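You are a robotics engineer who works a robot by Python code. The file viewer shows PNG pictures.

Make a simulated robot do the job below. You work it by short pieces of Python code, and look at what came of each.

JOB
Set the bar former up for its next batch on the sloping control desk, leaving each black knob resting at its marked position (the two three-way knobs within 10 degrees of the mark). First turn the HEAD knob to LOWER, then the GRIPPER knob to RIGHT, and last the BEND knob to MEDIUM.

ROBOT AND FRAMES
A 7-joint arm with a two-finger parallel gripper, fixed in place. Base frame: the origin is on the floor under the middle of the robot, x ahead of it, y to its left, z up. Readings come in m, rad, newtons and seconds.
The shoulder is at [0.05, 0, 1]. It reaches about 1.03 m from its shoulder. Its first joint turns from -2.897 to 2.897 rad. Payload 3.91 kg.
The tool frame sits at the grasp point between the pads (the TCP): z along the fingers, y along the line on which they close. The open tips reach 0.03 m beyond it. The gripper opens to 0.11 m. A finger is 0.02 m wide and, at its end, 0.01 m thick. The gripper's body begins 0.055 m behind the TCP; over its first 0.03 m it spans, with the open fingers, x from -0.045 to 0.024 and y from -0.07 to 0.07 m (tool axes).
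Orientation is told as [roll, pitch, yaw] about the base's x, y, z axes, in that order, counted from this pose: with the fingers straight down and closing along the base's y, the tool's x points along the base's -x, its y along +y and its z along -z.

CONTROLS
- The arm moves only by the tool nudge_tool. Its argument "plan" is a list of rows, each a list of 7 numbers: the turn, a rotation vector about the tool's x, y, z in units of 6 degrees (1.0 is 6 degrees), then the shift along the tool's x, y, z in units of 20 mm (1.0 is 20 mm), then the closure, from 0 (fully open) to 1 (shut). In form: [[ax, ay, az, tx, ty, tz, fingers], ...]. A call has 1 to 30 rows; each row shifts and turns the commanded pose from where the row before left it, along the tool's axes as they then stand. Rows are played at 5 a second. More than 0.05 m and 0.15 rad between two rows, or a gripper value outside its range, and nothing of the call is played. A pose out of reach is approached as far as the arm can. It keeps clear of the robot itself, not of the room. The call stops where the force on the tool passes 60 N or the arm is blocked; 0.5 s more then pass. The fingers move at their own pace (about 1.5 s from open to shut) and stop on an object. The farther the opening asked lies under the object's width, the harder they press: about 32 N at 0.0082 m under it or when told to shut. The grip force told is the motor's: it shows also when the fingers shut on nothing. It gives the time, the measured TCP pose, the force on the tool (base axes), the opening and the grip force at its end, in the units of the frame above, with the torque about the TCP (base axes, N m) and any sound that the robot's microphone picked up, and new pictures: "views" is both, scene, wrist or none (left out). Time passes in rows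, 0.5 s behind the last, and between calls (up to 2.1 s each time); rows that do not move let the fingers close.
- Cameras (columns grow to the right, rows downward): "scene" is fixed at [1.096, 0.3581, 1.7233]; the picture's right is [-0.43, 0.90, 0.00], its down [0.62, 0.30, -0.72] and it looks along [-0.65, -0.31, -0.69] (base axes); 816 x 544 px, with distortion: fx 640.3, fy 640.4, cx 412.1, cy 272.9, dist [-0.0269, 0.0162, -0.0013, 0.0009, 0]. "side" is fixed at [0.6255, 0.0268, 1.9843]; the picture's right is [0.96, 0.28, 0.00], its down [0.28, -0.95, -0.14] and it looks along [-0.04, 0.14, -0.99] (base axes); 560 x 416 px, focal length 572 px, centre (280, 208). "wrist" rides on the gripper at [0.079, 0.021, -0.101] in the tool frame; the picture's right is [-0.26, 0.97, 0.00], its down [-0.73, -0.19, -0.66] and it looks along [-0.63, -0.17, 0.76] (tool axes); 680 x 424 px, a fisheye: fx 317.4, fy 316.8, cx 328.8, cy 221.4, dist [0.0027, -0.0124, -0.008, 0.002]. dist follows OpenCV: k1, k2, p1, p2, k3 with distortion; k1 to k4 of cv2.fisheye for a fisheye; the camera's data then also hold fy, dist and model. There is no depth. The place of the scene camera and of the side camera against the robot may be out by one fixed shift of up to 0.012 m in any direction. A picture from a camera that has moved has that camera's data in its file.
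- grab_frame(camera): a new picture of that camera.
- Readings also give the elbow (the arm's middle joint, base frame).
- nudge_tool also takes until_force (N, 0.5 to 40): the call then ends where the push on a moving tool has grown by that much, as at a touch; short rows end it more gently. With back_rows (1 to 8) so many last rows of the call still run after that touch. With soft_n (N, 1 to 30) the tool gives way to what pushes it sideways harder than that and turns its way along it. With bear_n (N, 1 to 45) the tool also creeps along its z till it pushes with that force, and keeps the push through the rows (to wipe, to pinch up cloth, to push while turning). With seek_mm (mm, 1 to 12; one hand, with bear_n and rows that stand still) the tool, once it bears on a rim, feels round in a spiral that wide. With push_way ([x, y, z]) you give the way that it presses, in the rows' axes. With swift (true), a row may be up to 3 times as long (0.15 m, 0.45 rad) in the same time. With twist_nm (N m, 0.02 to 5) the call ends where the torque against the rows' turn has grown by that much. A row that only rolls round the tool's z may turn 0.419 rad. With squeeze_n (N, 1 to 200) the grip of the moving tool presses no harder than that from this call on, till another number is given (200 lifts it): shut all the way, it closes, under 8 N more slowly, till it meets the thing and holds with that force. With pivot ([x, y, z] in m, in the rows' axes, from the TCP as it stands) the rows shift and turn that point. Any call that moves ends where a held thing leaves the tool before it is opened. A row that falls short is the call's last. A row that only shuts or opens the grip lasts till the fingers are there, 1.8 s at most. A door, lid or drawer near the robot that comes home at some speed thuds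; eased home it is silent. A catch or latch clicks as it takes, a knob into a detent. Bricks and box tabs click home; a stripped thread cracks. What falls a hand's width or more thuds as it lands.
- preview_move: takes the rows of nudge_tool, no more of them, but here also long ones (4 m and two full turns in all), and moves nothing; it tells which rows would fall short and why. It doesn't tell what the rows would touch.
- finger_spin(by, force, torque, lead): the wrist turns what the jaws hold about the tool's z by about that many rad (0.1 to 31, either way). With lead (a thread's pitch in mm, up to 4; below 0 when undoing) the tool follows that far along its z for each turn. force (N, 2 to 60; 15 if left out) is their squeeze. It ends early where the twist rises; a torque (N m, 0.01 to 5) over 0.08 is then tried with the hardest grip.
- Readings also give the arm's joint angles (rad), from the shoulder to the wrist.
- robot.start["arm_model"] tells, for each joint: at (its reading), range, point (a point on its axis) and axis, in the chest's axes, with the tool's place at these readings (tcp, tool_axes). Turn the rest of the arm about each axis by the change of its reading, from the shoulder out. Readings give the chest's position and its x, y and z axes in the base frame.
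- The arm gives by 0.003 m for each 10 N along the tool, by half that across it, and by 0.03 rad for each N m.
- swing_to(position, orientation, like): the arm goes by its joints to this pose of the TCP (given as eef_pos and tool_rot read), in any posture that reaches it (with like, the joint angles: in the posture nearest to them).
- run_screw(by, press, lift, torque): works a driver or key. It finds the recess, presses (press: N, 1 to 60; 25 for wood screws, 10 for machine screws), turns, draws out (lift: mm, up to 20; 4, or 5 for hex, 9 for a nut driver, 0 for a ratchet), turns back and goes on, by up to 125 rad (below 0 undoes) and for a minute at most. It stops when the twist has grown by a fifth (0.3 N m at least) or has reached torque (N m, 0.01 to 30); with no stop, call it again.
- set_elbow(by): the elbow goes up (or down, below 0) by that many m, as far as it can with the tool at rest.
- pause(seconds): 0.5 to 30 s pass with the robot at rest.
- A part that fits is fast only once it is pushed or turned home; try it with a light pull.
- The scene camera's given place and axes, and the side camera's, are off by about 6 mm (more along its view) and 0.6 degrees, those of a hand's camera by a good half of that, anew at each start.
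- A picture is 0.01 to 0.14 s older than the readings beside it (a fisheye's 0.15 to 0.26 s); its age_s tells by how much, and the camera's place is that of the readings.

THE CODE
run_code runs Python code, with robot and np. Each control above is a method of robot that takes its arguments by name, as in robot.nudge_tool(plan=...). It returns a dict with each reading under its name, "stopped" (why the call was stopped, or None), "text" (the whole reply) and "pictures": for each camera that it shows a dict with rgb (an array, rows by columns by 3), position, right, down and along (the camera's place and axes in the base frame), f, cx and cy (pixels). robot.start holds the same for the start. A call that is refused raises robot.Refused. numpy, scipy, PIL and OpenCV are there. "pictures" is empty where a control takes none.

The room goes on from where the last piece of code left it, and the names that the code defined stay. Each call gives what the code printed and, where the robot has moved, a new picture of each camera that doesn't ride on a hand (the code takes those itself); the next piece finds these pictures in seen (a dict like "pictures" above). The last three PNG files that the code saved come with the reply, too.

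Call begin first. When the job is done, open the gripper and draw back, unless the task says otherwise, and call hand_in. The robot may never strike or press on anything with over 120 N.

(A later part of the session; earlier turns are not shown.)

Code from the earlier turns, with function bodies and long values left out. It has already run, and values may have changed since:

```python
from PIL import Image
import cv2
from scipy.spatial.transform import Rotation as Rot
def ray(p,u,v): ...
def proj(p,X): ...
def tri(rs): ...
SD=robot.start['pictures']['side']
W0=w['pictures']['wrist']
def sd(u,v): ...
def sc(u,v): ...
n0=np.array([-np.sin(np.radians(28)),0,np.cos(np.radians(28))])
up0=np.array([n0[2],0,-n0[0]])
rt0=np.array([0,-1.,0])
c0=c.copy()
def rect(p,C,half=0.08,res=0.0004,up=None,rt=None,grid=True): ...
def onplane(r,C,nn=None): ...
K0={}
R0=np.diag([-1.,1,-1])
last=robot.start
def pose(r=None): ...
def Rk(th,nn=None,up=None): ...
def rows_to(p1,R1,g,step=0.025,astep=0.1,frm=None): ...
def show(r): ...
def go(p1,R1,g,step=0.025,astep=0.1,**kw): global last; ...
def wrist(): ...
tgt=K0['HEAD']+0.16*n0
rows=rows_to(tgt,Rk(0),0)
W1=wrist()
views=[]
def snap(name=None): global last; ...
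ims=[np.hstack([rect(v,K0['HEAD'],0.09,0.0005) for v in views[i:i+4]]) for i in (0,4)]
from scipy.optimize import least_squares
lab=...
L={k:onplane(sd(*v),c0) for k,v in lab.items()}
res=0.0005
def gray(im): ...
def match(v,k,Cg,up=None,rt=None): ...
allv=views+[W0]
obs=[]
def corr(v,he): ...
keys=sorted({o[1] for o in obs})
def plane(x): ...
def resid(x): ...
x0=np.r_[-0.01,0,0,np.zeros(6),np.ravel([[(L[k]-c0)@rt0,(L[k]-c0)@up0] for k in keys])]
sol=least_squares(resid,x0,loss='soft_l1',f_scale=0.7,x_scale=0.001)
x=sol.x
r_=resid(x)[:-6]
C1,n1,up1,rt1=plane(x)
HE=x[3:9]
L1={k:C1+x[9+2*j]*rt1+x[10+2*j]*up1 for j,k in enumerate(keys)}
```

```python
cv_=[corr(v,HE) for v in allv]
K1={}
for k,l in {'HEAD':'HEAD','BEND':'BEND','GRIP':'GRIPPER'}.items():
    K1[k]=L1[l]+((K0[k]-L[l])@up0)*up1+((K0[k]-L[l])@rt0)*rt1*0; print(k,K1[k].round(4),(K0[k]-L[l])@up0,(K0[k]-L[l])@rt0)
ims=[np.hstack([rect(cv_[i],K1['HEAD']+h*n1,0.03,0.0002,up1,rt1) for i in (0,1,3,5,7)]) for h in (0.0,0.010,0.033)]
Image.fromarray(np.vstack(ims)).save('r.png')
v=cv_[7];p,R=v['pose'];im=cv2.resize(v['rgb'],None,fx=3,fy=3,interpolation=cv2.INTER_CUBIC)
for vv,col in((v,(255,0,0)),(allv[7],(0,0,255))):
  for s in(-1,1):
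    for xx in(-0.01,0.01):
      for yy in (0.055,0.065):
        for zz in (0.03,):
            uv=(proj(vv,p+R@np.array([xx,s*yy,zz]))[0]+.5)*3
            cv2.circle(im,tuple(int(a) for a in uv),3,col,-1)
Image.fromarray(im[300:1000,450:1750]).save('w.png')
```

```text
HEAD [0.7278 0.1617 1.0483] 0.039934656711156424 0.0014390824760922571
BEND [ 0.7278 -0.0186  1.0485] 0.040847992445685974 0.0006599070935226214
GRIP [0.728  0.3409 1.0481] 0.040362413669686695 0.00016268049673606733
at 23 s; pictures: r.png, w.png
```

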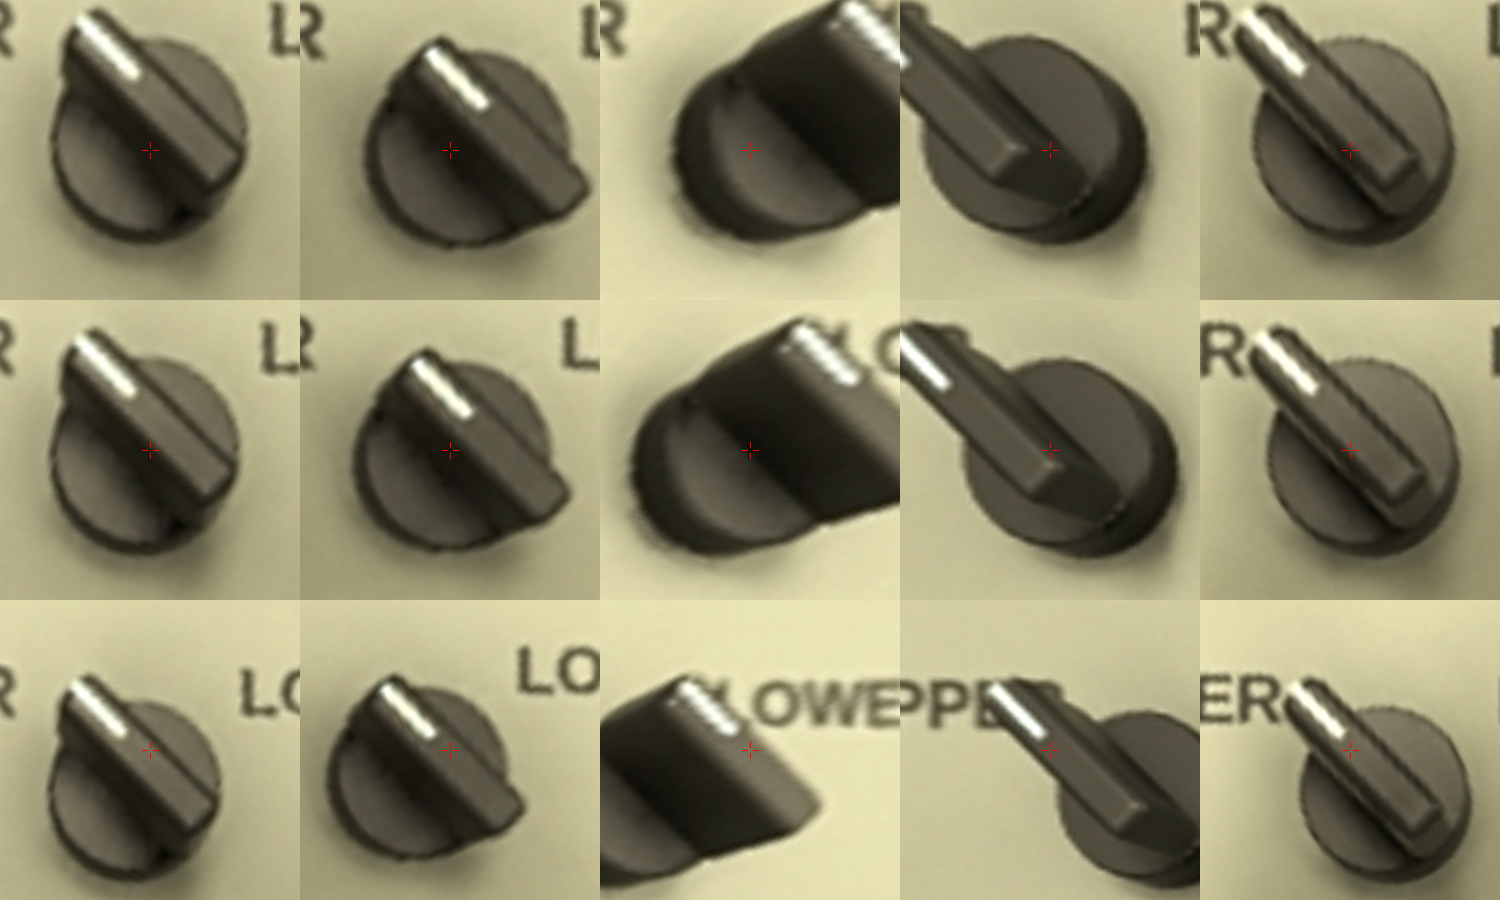

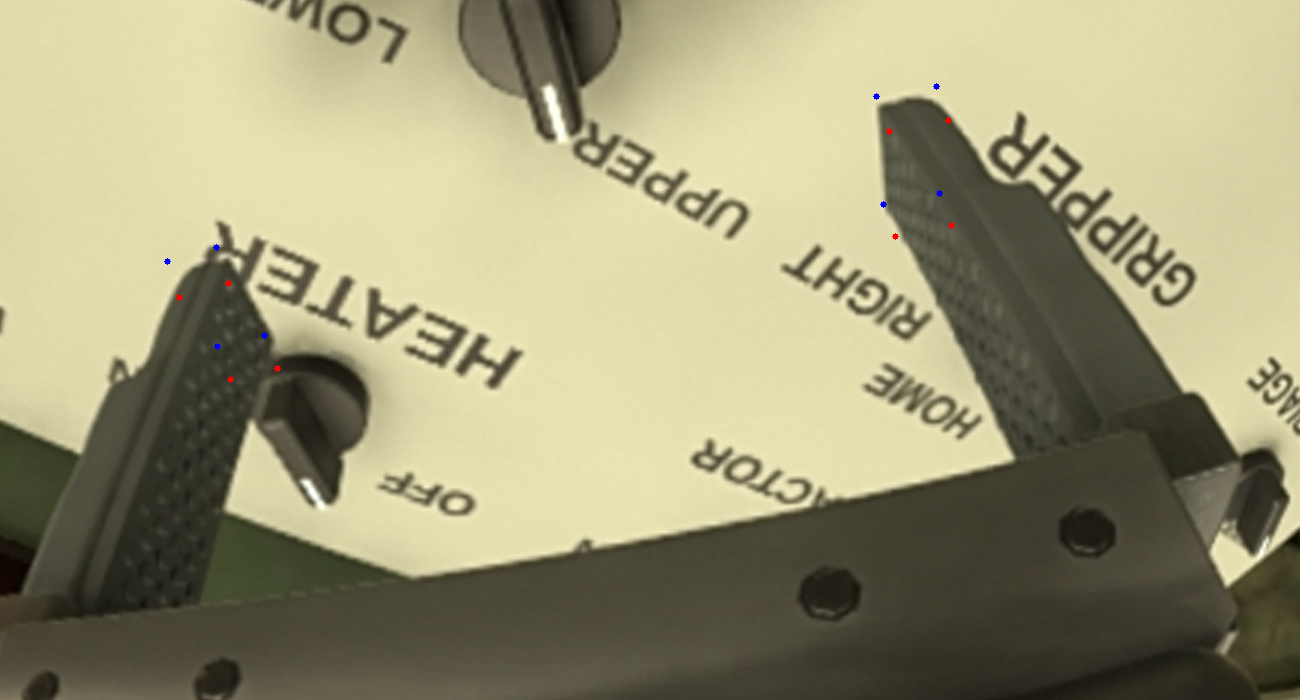

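```python
ft=[((0.01,0.055,0.03),(879,104)),((-0.01,0.055,0.03),(886,202)),((0.01,-0.055,0.03),(222,253)),((-0.01,-0.055,0.03),(272,342))]
def resid2(x):
    r=resid(x);v=corr(allv[7],x[3:9]);p,R=v['pose'];o=[]
    for X,(a,b) in ft: o+=list((proj(v,p+R@np.array(X))[0]-np.array([(a+450)/3-.5,(b+300)/3-.5])))
    return np.r_[r,np.array(o)*1.5]
sol=least_squares(resid2,x,loss='soft_l1',f_scale=1.0,x_scale=0.001)
x=sol.x;print(x[:9].round(4));r_=resid(x)[:-6];print('rms',np.sqrt((r_**2).mean()),np.median(abs(r_)),(resid2(x)[-8:]/1.5).round(1))
C1,n1,up1,rt1=plane(x);HE=x[3:9];print(C1,n1,np.degrees(np.arccos(n1[2])))
L1={k:C1+x[9+2*j]*rt1+x[10+2*j]*up1 for j,k in enumerate(keys)}
cv_=[corr(v,HE) for v in allv]
for k,l in {'HEAD':'HEAD','BEND':'BEND','GRIP':'GRIPPER'}.items():
    K1[k]=L1[l]+0.0400*up1; print(k,K1[k].round(4))
ims=[np.hstack([rect(cv_[i],K1[k]+0.033*n1,0.03,0.0002,up1,rt1) for i in ii]) for k,ii in (('HEAD',(0,1,3,5,7)),('GRIP',(0,1,2,3,4)),('BEND',(0,4,5,6,7)))]
Image.fromarray(np.vstack(ims)).save('r.png')
```

```text
[-0.0088 -0.0012 -0.0005 -0.0014 -0.0008 -0.0037 -0.0012 -0.0024  0.0075]
rms 0.754711978016534 0.5212587512742033 [-0.7  0.2 -0.4  2.3  3.3  0.9  2.3 -0.2]
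[0.71438631 0.14507496 1.0477873 ] [-0.4689859   0.00120404  0.88320483] 27.968589674675652
HEAD [0.726  0.1619 1.054 ]
BEND [ 0.7252 -0.0179  1.0537]
GRIP [0.7258 0.341  1.0536]
at 23 s; pictures: r.png
```

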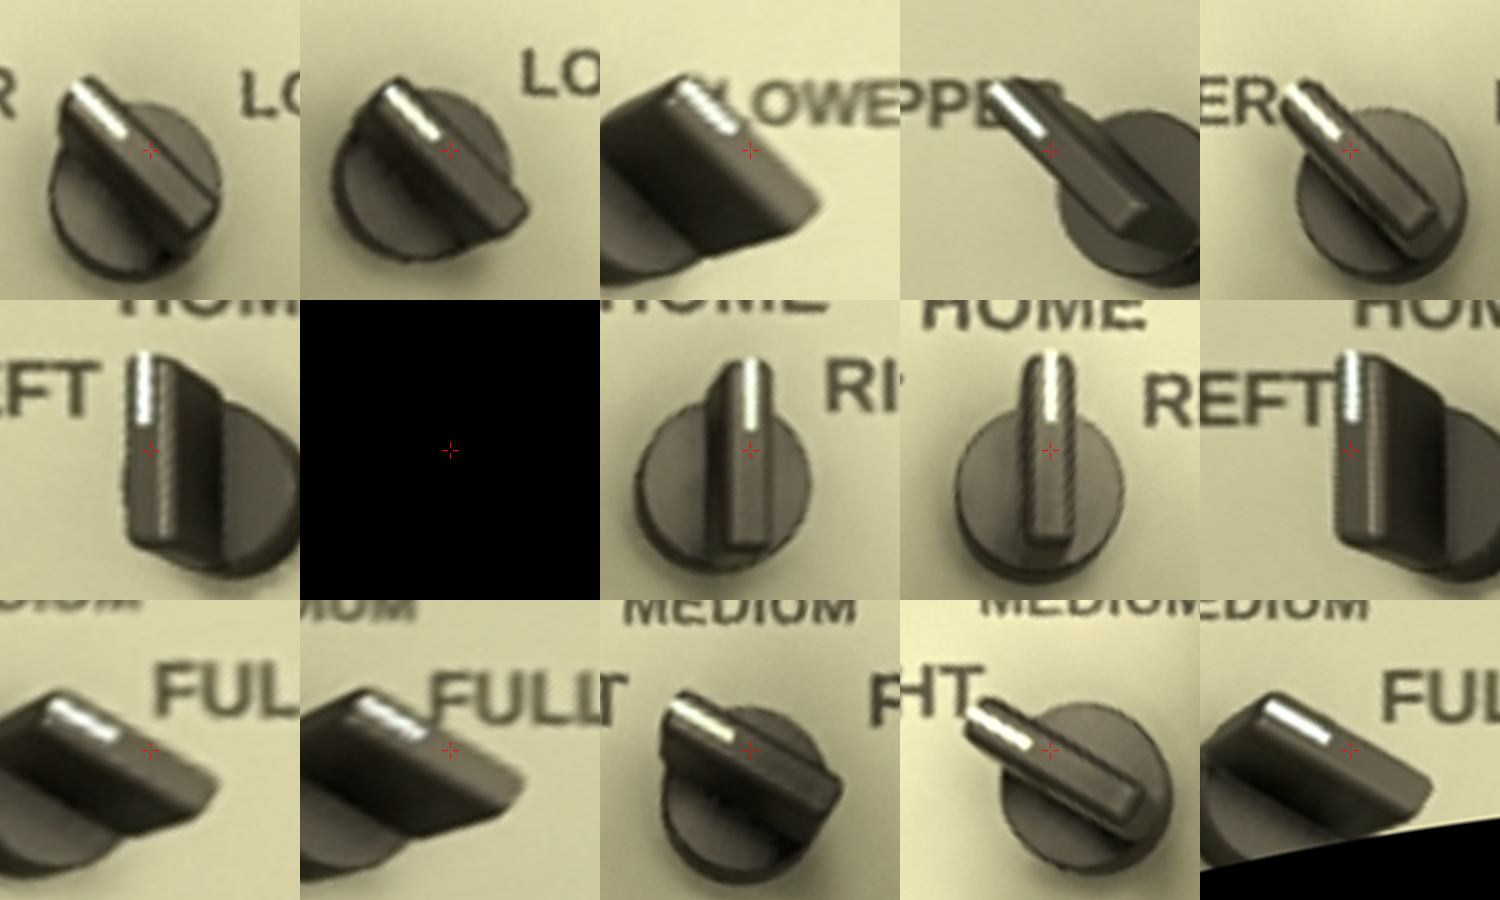

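```python
K1['HEAD']=K1['HEAD']-0.0003*rt1
def RK(th): return Rk(th,n1,up1)
def rel(k):
    p,R=pose();d=p-K1[k];b=-R[:,0]
    print(' rel mm rt,up,n',(np.array([d@rt1,d@up1,d@n1])*1000).round(1),'theta',round(np.degrees(np.arctan2(b@rt1,b@up1)),1),'lean',round(np.degrees(np.arccos(min(1,-R[:,2]@n1))),2))
go(K1['HEAD']+0.10*n1,RK(-45),0.70);robot.pause(seconds=1.0)
last=robot.pause(seconds=0.5)
go(K1['HEAD']+0.072*n1,RK(-45),0.70,step=0.01,until_force=4);v=snap();rel('HEAD')
Image.fromarray(v['rgb']).resize((1360,848),Image.LANCZOS).save('w.png')
```

```text
{'stopped': None, 'time_s': 23.9, 'eef_pos': [0.6803, 0.161, 1.1402], 'tool_rot': [-0.358, -0.337, 0.846], 'contact_force': [0.6, 0.0, -0.2], 'ft_torque': [-0.01, -0.01, 0.01], 'grip_width': 0.0432, 'grip_force': 0.0}
 err mm [ 1.2 -1.4 -2.1] deg [-0.09  0.03  0.05]
{'stopped': None, 'time_s': 26.9, 'eef_pos': [0.6916, 0.1626, 1.1181], 'tool_rot': [-0.358, -0.337, 0.846], 'contact_force': [0.4, 0.3, -0.2], 'ft_torque': [-0.01, 0.03, 0.03], 'grip_width': 0.0332, 'grip_force': 0.0}
 err mm [-0.7  0.3  0.6] deg [-0.09  0.03  0.05]
view 8 [0.6915, 0.1627, 1.1183] [-0.358, -0.337, 0.846]
 rel mm rt,up,n [-0.4 -0.3 73. ] theta -45.0 lean 0.1
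at 28 s; pictures: scene, side, w.png
```

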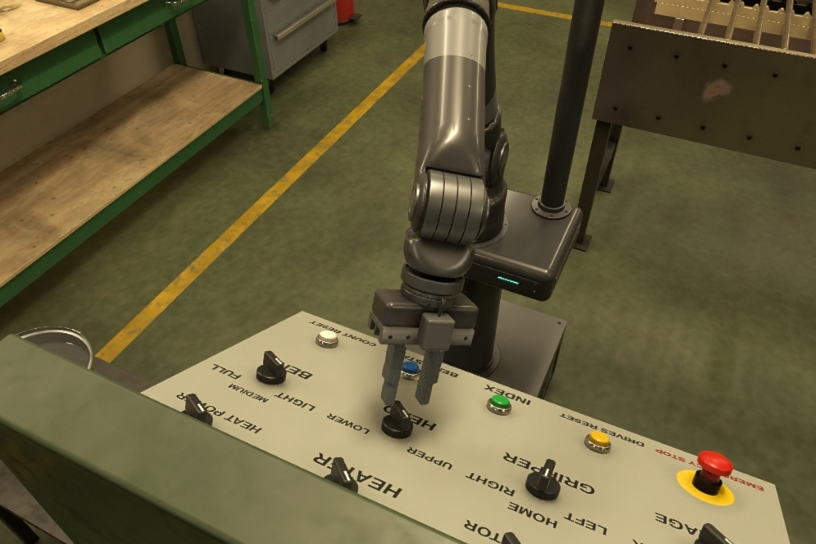

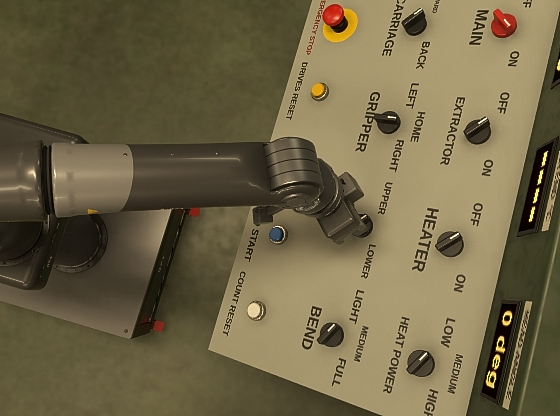

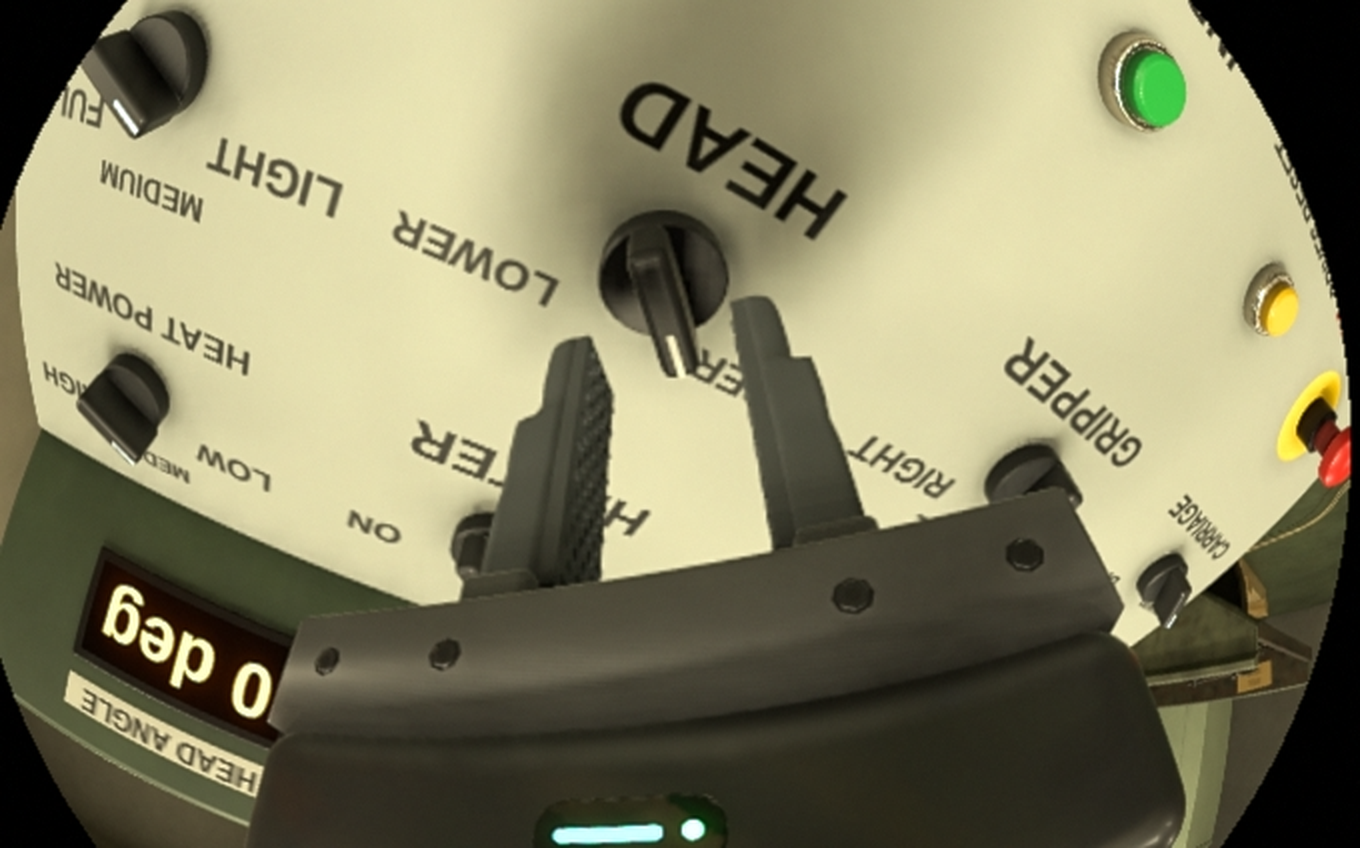

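```python
go(K1['HEAD']+0.046*n1,RK(-45),0.70,step=0.004,until_force=3);v=snap();rel('HEAD');show(last)
Image.fromarray(v['rgb']).resize((1360,848),Image.LANCZOS).save('w.png')
s=robot.grab_frame(camera='scene')['pictures']['scene']
Image.fromarray(s['rgb']).crop((330,340,470,460)).resize((980,840),Image.LANCZOS).save('c.png')
```

```text
{'stopped': None, 'time_s': 29.4, 'eef_pos': [0.7066, 0.1622, 1.0961], 'tool_rot': [-0.358, -0.337, 0.846], 'contact_force': [-0.6, 0.3, 0.3], 'ft_torque': [-0.03, 0.01, 0.03], 'grip_width': 0.0332, 'grip_force': 0.0}
 err mm [ 2.1 -0.1  1.5] deg [-0.09  0.03  0.05]
view 9 [0.7065, 0.1622, 1.0962] [-0.358, -0.337, 0.846]
 rel mm rt,up,n [ 0.1  2.5 46.5] theta -45.0 lean 0.1
{'stopped': None, 'time_s': 30.0, 'eef_pos': [0.7065, 0.1622, 1.0962], 'tool_rot': [-0.358, -0.337, 0.846], 'contact_force': [0.0, -0.6, -0.2], 'ft_torque': [0.0, 0.01, -0.01], 'grip_width': 0.0332, 'grip_force': 0.0}
at 30 s; pictures: scene, side, w.png, c.png
```

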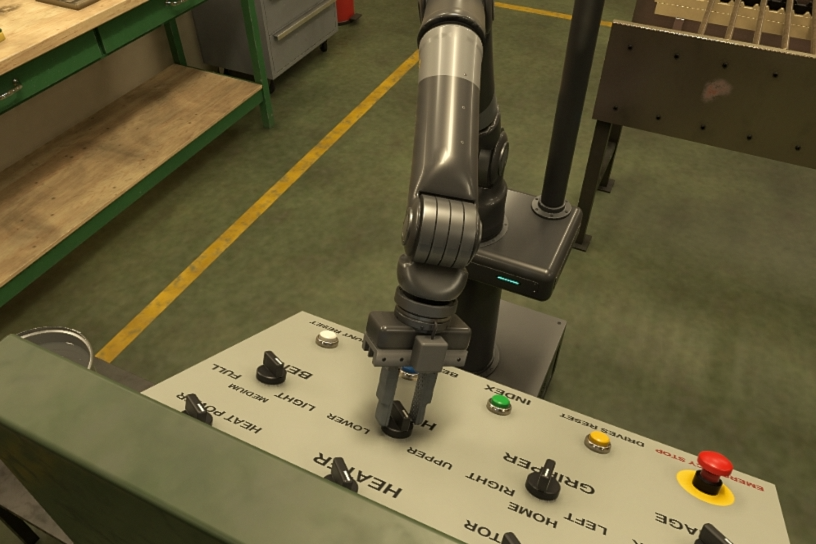

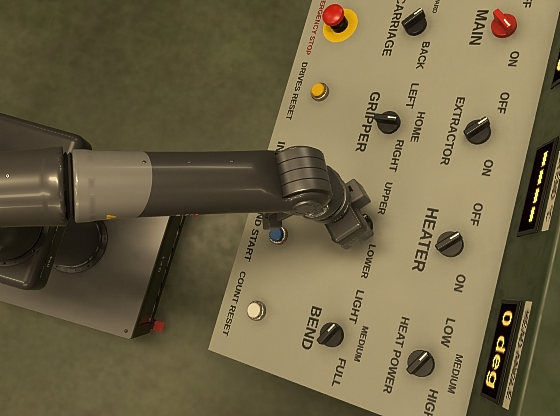

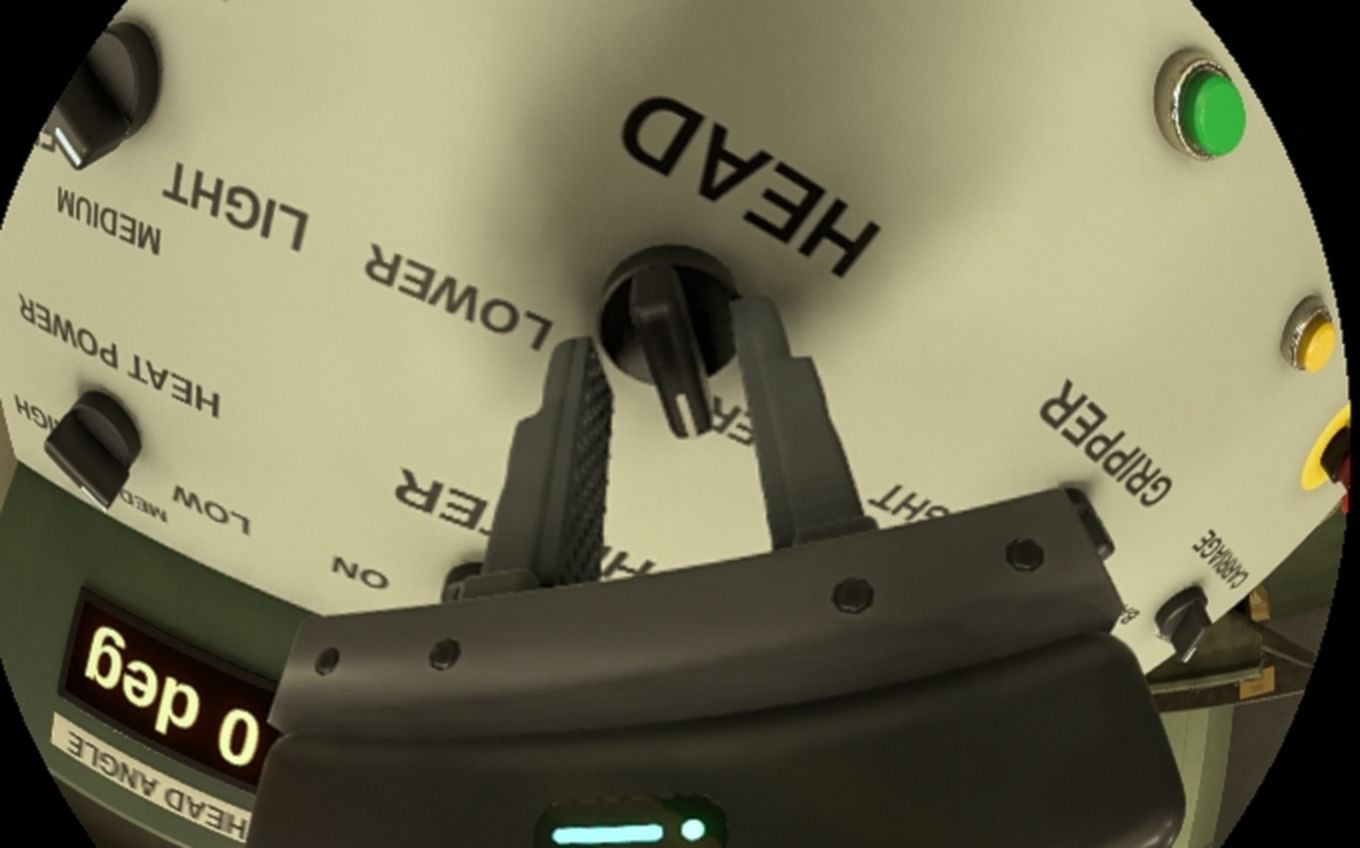

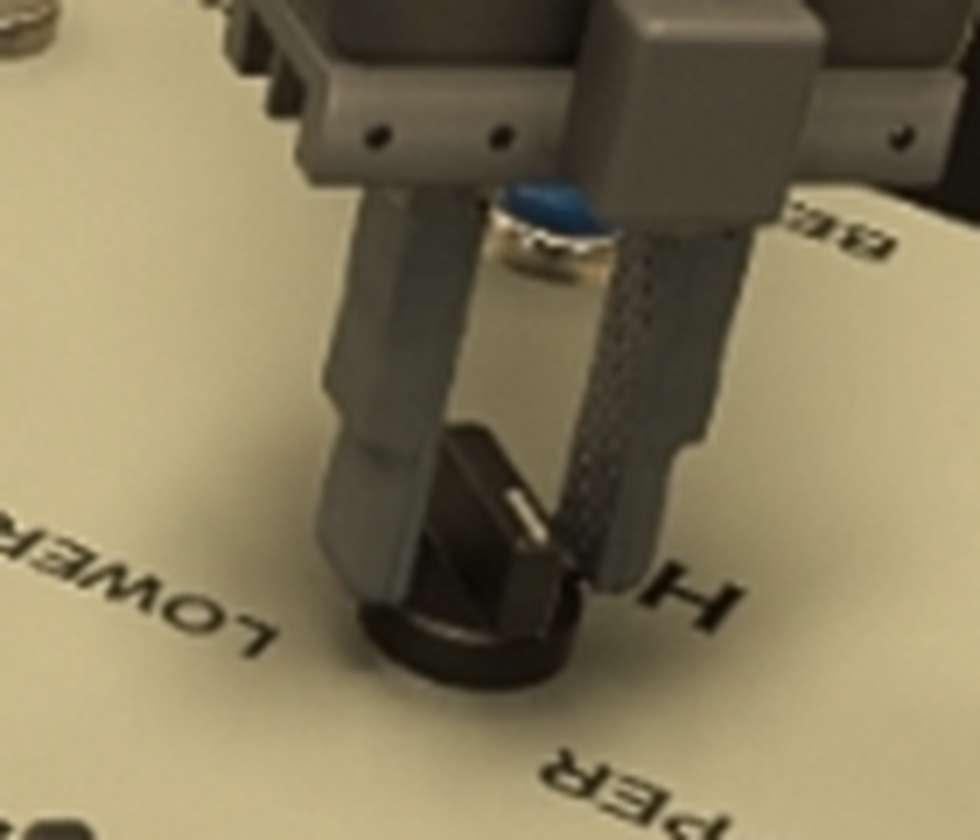

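```python
def toolview(v,k,half=0.035):
    # knob top plane, centred on the tool axis, panel axes
    q=corr(v,HE);p,R=v['pose'];z=R[:,2];C=onplane((p,z),K1[k]+0.033*n1,n1)
    return rect(q,C,half,0.0002,up1,rt1)
a=toolview(views[-1],'HEAD')
go(K1['HEAD']+0.045*n1+0.0005*up1,RK(-45),0.70,step=0.004,until_force=3);v=snap();rel('HEAD');show(last)
Image.fromarray(np.hstack([a,toolview(v,'HEAD')])).resize((1400,700),Image.LANCZOS).save('r.png')
```

```text
{'stopped': None, 'time_s': 30.6, 'eef_pos': [0.7048, 0.1627, 1.0935], 'tool_rot': [-0.358, -0.337, 0.846], 'contact_force': [0.8, 0.0, -0.1], 'ft_torque': [0.02, 0.02, -0.02], 'grip_width': 0.0332, 'grip_force': 0.0}
 err mm [-0.6  0.4 -0.4] deg [-0.09  0.03  0.05]
view 10 [0.7048, 0.1625, 1.0934] [-0.358, -0.337, 0.846]
 rel mm rt,up,n [-0.2 -0.3 44.8] theta -45.0 lean 0.1
{'stopped': None, 'time_s': 31.2, 'eef_pos': [0.7048, 0.1625, 1.0934], 'tool_rot': [-0.358, -0.337, 0.846], 'contact_force': [-0.1, 0.3, -0.2], 'ft_torque': [0.0, 0.03, -0.01], 'grip_width': 0.0332, 'grip_force': 0.0}
at 31 s; pictures: scene, side, r.png
```

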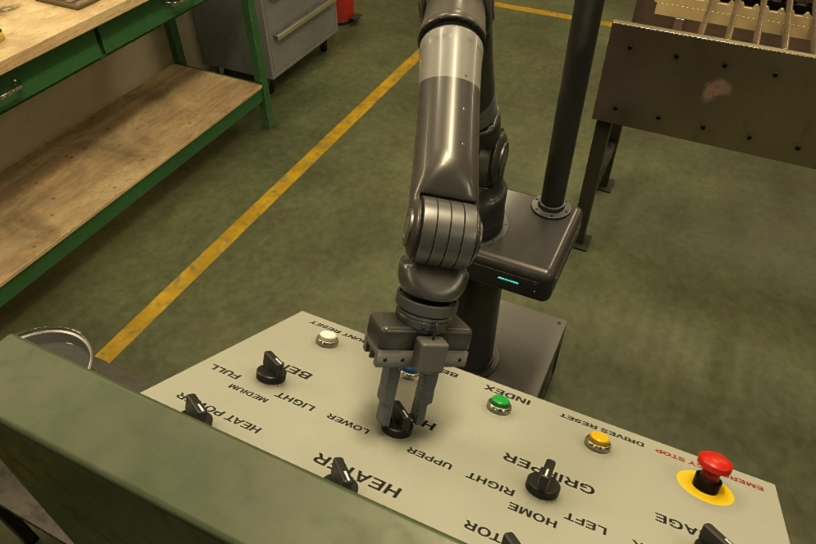

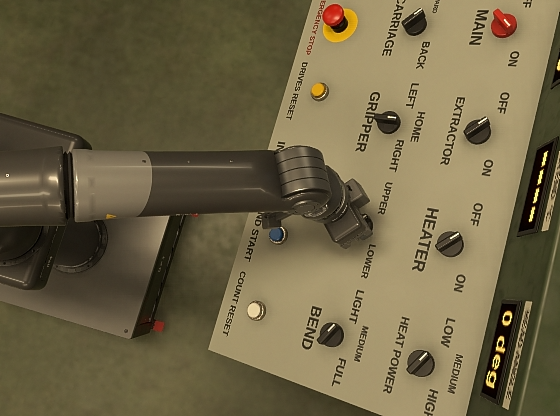

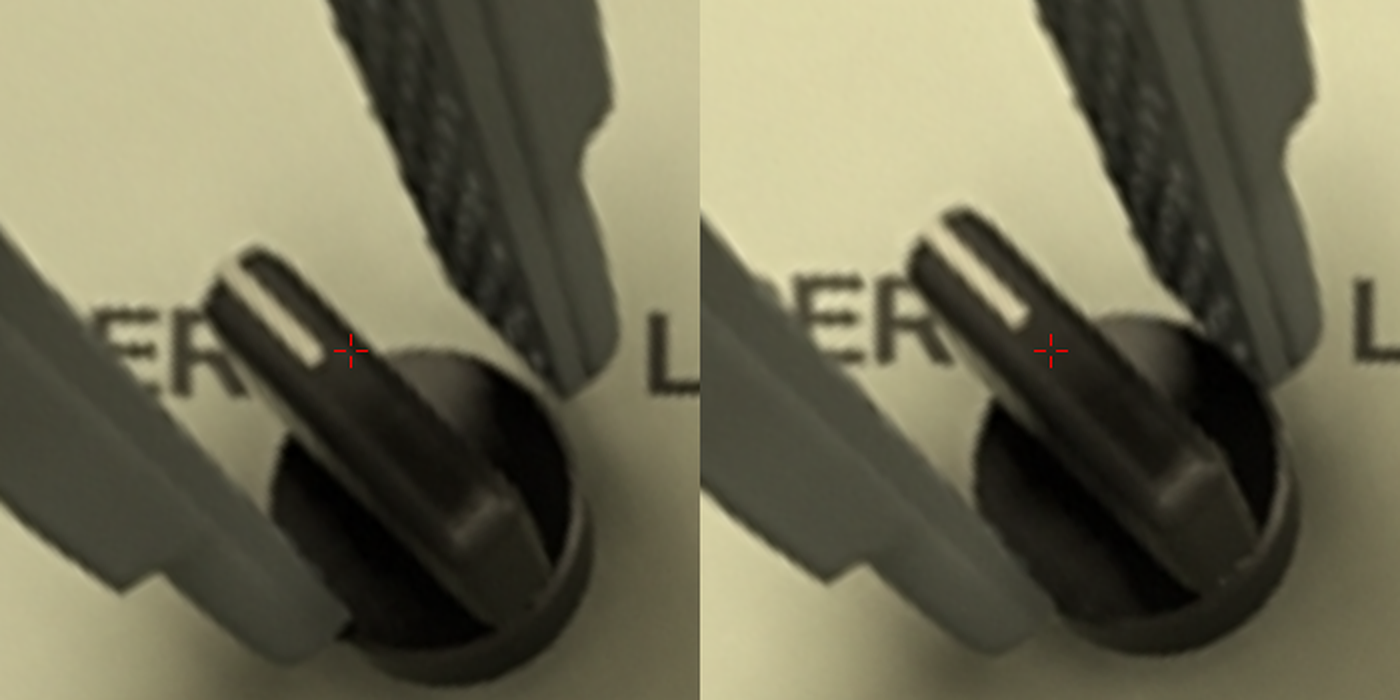

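```python
def tq():
    p,R=pose();print(' F tool',(R.T@np.array(last['contact_force'])).round(1),'T tool',(R.T@np.array(last['ft_torque'])).round(2),'w',last['grip_width'],last['grip_force'],'stop',last['stopped'],[l for l in last['text'].split('\n') if 'sound' in l.lower() or 'click' in l.lower() or 'hear' in l.lower()])
def hold(g,n=1,**kw):
    global last
    last=robot.nudge_tool(plan=[[0,0,0,0,0,0,g]]*n,**kw)
def turn(deg,per=3,tw=0.8,g=1,**kw):
    global last
    N=int(np.ceil(abs(deg)/per))
    last=robot.nudge_tool(plan=[[0,0,deg/N/6,0,0,0,g]]*N,twist_nm=tw,**kw)
hold(1,4,squeeze_n=25);tq();rel('HEAD')
for i in range(3):
    turn(6);tq();rel('HEAD')
print(last['text'])
v=snap();Image.fromarray(v['rgb']).resize((1360,848),Image.LANCZOS).save('w.png')
```

```text
F tool [-1.  -1.   0.4] T tool [-0.06  0.03 -0.01] w 0.0111 22.9 stop None []
 rel mm rt,up,n [ 2.1 -1.1 45.3] theta -45.0 lean 0.1
 F tool [ 4.4 -2.3 -3.2] T tool [ 0.03  0.   -0.04] w 0.0111 22.5 stop None []
 rel mm rt,up,n [ 2.2 -1.1 45.4] theta -39.1 lean 0.22
 F tool [ 3.3 -3.  -2.1] T tool [ 0.03 -0.17 -0.04] w 0.0111 23.2 stop None []
 rel mm rt,up,n [ 2.3 -1.  45.3] theta -33.2 lean 0.11
 F tool [ 3.1 -1.5 -2.7] T tool [ 0.   -0.01  0.  ] w 0.0111 22.9 stop None []
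 rel mm rt,up,n [ 2.4 -0.9 45.3] theta -27.1 lean 0.08
time_s: 35.2
eef_pos: [0.704, 0.1599, 1.0935]
tool_rot: [-0.237, -0.43, 0.525]
contact_force: [-3.1, -2.7, 1.4]
ft_torque: [0.0, -0.01, 0.0]
grip_width: 0.0111
grip_force: 22.9
joint angles: [-0.11, 0.386, 0.227, 1.545, -0.325, 0.773, 0.012]
elbow: [0.2426, 0.0314, 1.3798]
joints allow a turn about the tool's z of: [3.84, -3.316]
chest position: [-0.0004, -0.0004, 0.999]
chest axes: [[1.0, 0.0, 0.0001], [0.0, 1.0, 0.0], [-0.0001, 0.0, 1.0]]
view 11 [0.704, 0.1599, 1.0935] [-0.237, -0.43, 0.525]
at 36 s; pictures: scene, side, w.png
```

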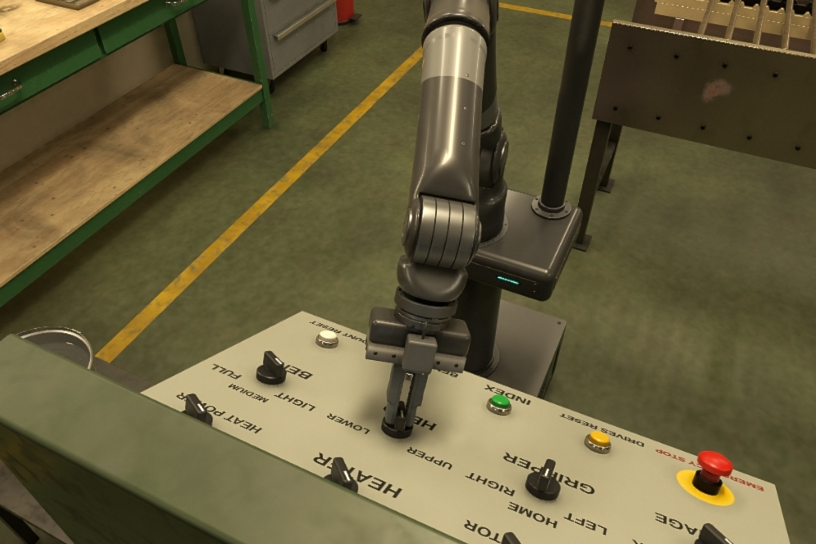

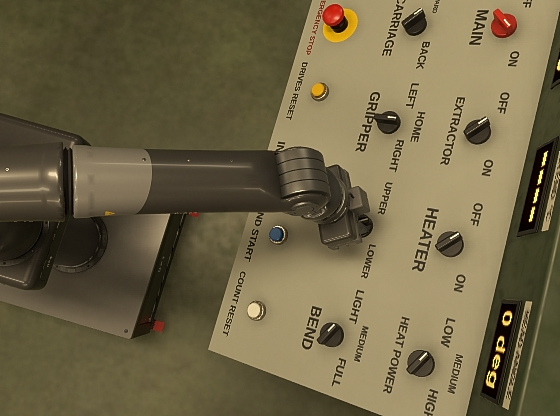

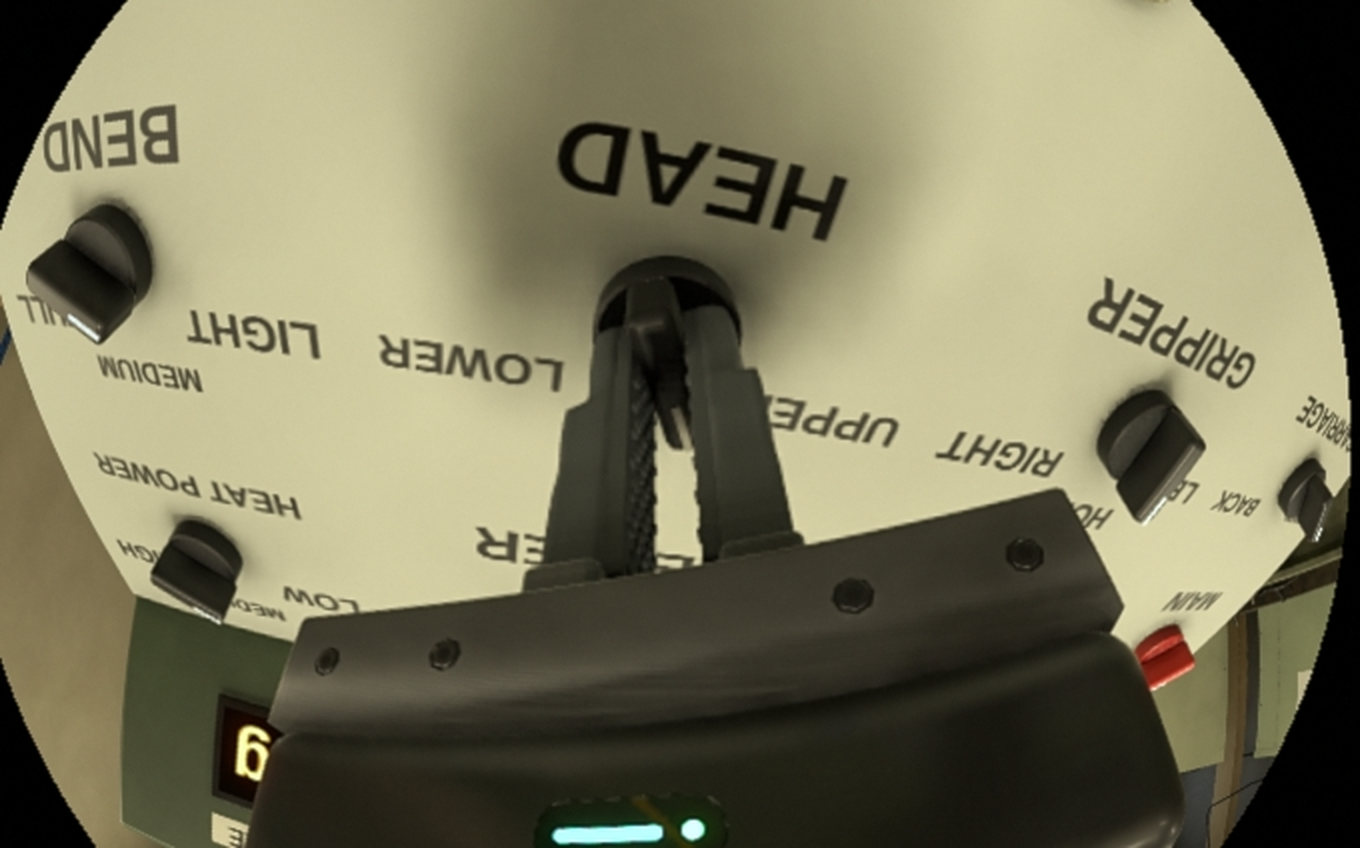

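```python
def theta():
    b=-pose()[1][:,0];return np.degrees(np.arctan2(b@rt1,b@up1))
def turn_to(k,goal,chunk=12,tw=0.4):
    while abs(goal-theta())>0.8:
        d=float(np.clip(goal-theta(),-chunk,chunk))
        turn(d,tw=tw);tq();rel(k)
        if last['stopped'] or np.linalg.norm(last['contact_force'])>15: print('HALT',last['text']);break
turn_to('HEAD',45)
v=snap();tq();Image.fromarray(v['rgb']).resize((1360,848),Image.LANCZOS).save('w.png')
```

```text
F tool [-2.4 -4.3 -0.7] T tool [-0.19  0.13 -0.05] w 0.0111 22.5 stop None []
 rel mm rt,up,n [ 2.6 -0.9 45.4] theta -15.1 lean 0.17
 F tool [-0.3 -5.3 -2.3] T tool [-0.18  0.14 -0.02] w 0.0111 22.8 stop None []
 rel mm rt,up,n [ 2.2 -1.  45.3] theta -3.1 lean 0.15
 F tool [ 0.1 -4.2 -2.6] T tool [-0.11 -0.01 -0.07] w 0.0111 22.2 stop None []
 rel mm rt,up,n [ 2.4 -1.  45.3] theta 8.9 lean 0.05
 F tool [-0.4 -4.1 -2.9] T tool [ 0.03  0.02 -0.08] w 0.0111 23.0 stop None []
 rel mm rt,up,n [ 2.7 -1.1 45.3] theta 20.7 lean 0.05
 F tool [-1.6 -4.9 -2.3] T tool [-0.02 -0.   -0.03] w 0.0111 22.7 stop None []
 rel mm rt,up,n [ 2.8 -1.1 45.4] theta 32.8 lean 0.22
 F tool [-0.6 -6.7 -3.6] T tool [-0.08 -0.16 -0.15] w 0.0111 22.6 stop None ['heard: click']
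 rel mm rt,up,n [ 3.  -1.2 45.4] theta 45.0 lean 0.09
view 12 [0.7037, 0.1593, 1.0935] [0.357, -0.339, -0.848]
 F tool [-0.8 -6.9 -4.2] T tool [-0.07  0.06 -0.06] w 0.0111 22.8 stop None []
at 43 s; pictures: scene, side, w.png
```

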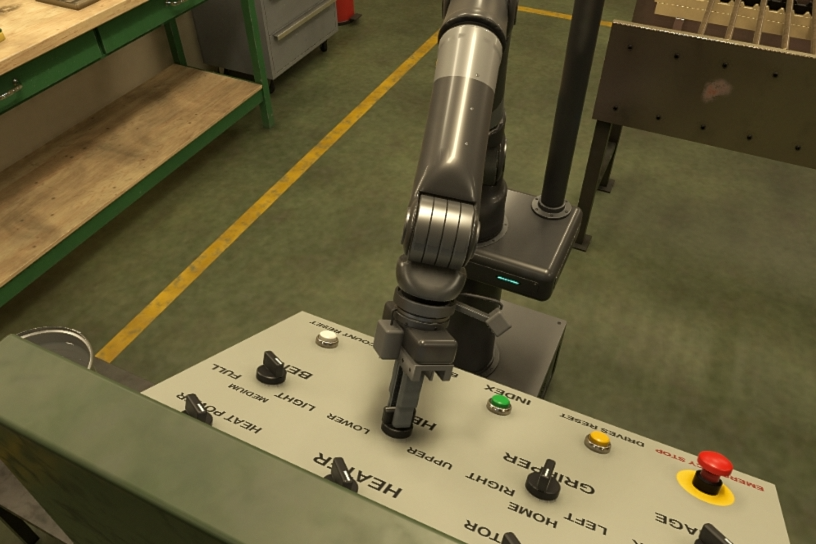

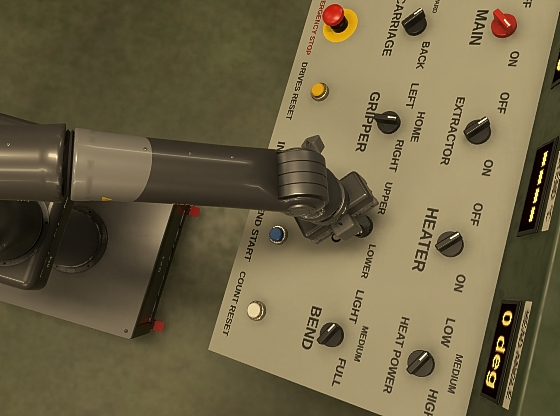

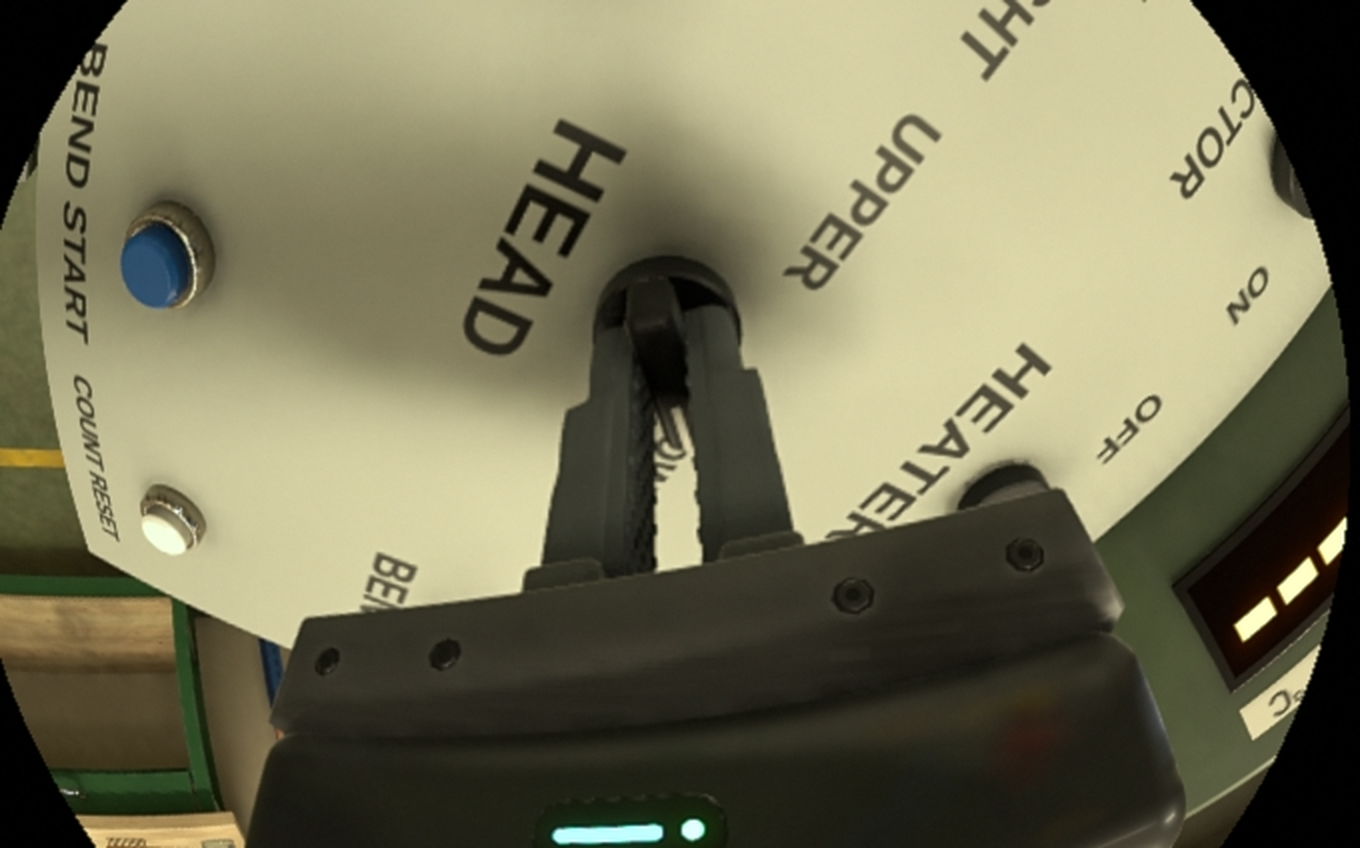

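```python
hold(0.70,4);tq()
p,R=pose();go(p+0.065*n1,R,0.70,step=0.012);tq()
v=snap()
a=rect(corr(v,HE),K1['HEAD']+0.033*n1,0.07,0.0002,up1,rt1)
go(K1['GRIP']+0.11*n1,RK(0),0.70);v=snap()
s=robot.grab_frame(camera='side')['pictures']['side']
b=rect(s,K0['HEAD']+0.033*n0,0.07,0.0002)
Image.fromarray(np.hstack([a,b])).save('r.png')
```

```text
F tool [ 0.1  0.5 -0.2] T tool [-0.    0.02  0.02] w 0.0331 0.1 stop None []
{'stopped': None, 'time_s': 46.8, 'eef_pos': [0.6758, 0.1616, 1.1504], 'tool_rot': [0.356, -0.338, -0.847], 'contact_force': [-0.5, 0.1, 0.5], 'ft_torque': [-0.02, 0.03, 0.02], 'grip_width': 0.0331, 'grip_force': 0.1}
 err mm [ 2.6  2.2 -0.2] deg [0. 0. 0.]
 F tool [ 0.2 -0.1 -0.7] T tool [ 0.03  0.02 -0.03] w 0.0331 0.1 stop None []
view 13 [0.6756, 0.1617, 1.1506] [0.356, -0.338, -0.847]
{'stopped': None, 'time_s': 49.4, 'eef_pos': [0.6728, 0.3425, 1.1515], 'tool_rot': [-0.009, -0.493, 0.005], 'contact_force': [-0.3, 0.6, 0.0], 'ft_torque': [-0.02, 0.02, -0.03], 'grip_width': 0.0331, 'grip_force': 0.0}
 err mm [-1.4  1.3  0.8] deg [ 0.31 -0.28 -0.25]
view 14 [0.6715, 0.3417, 1.1525] [-0.007, -0.493, 0.003]
at 50 s; pictures: scene, side, r.png
```

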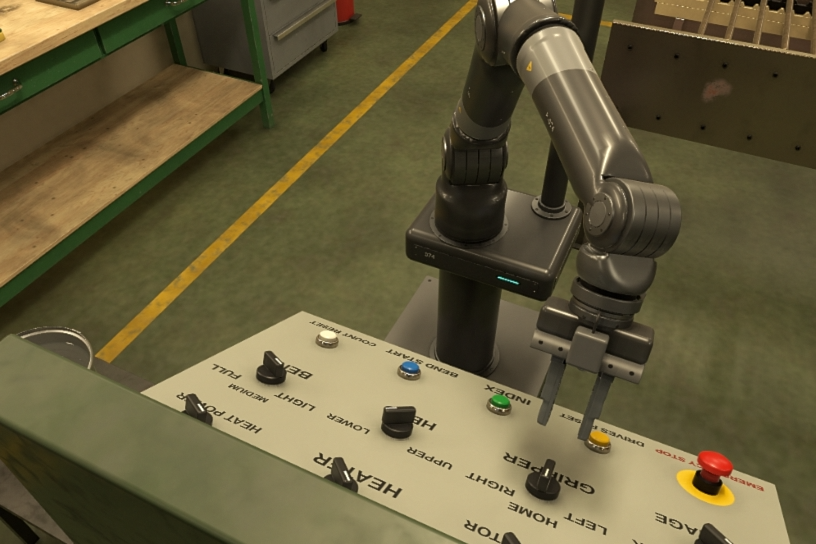

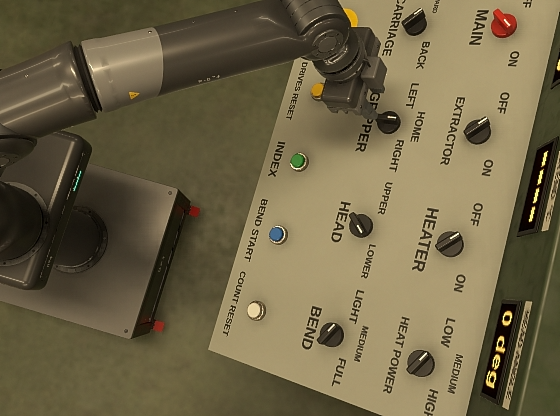

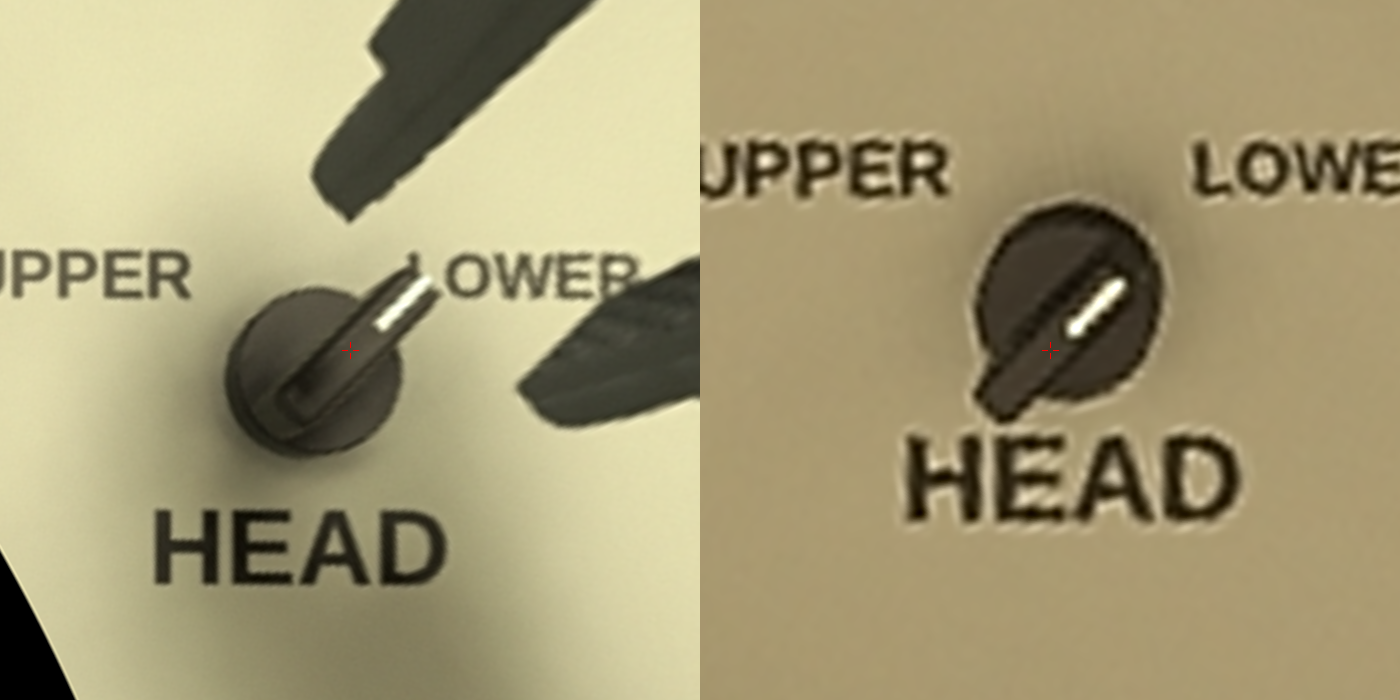

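```python
go(K1['GRIP']+0.072*n1,RK(0),0.70,step=0.01,until_force=4);v=snap();rel('GRIP');a=toolview(v,'GRIP')
go(K1['GRIP']+0.046*n1,RK(0),0.70,step=0.004,until_force=3);v=snap();rel('GRIP');tq()
Image.fromarray(np.hstack([a,toolview(v,'GRIP')])).resize((1400,700),Image.LANCZOS).save('r.png')
```

```text
{'stopped': None, 'time_s': 52.0, 'eef_pos': [0.6945, 0.3412, 1.1128], 'tool_rot': [0.001, -0.488, -0.002], 'contact_force': [-0.1, -0.5, 0.5], 'ft_torque': [-0.03, 0.01, 0.0], 'grip_width': 0.0331, 'grip_force': 0.1}
 err mm [ 2.5  0.1 -4.4] deg [-0.07  0.01  0.1 ]
view 15 [0.6943, 0.3413, 1.1131] [0.001, -0.488, -0.002]
 rel mm rt,up,n [-0.2  0.1 67.3] theta 0.1 lean 0.07
{'stopped': None, 'time_s': 54.5, 'eef_pos': [0.7041, 0.3417, 1.0939], 'tool_rot': [0.001, -0.488, -0.002], 'contact_force': [0.3, -0.5, 0.2], 'ft_torque': [-0.01, 0.01, -0.01], 'grip_width': 0.0331, 'grip_force': 0.1}
 err mm [-0.1  0.6 -0.3] deg [-0.07  0.01  0.1 ]
view 16 [0.704, 0.3415, 1.094] [0.001, -0.488, -0.002]
 rel mm rt,up,n [-0.4 -0.3 45.9] theta 0.1 lean 0.07
 F tool [ 0.7 -0.8  0.2] T tool [ 0.02  0.03 -0.03] w 0.0331 0.1 stop None []
at 55 s; pictures: scene, side, r.png
```

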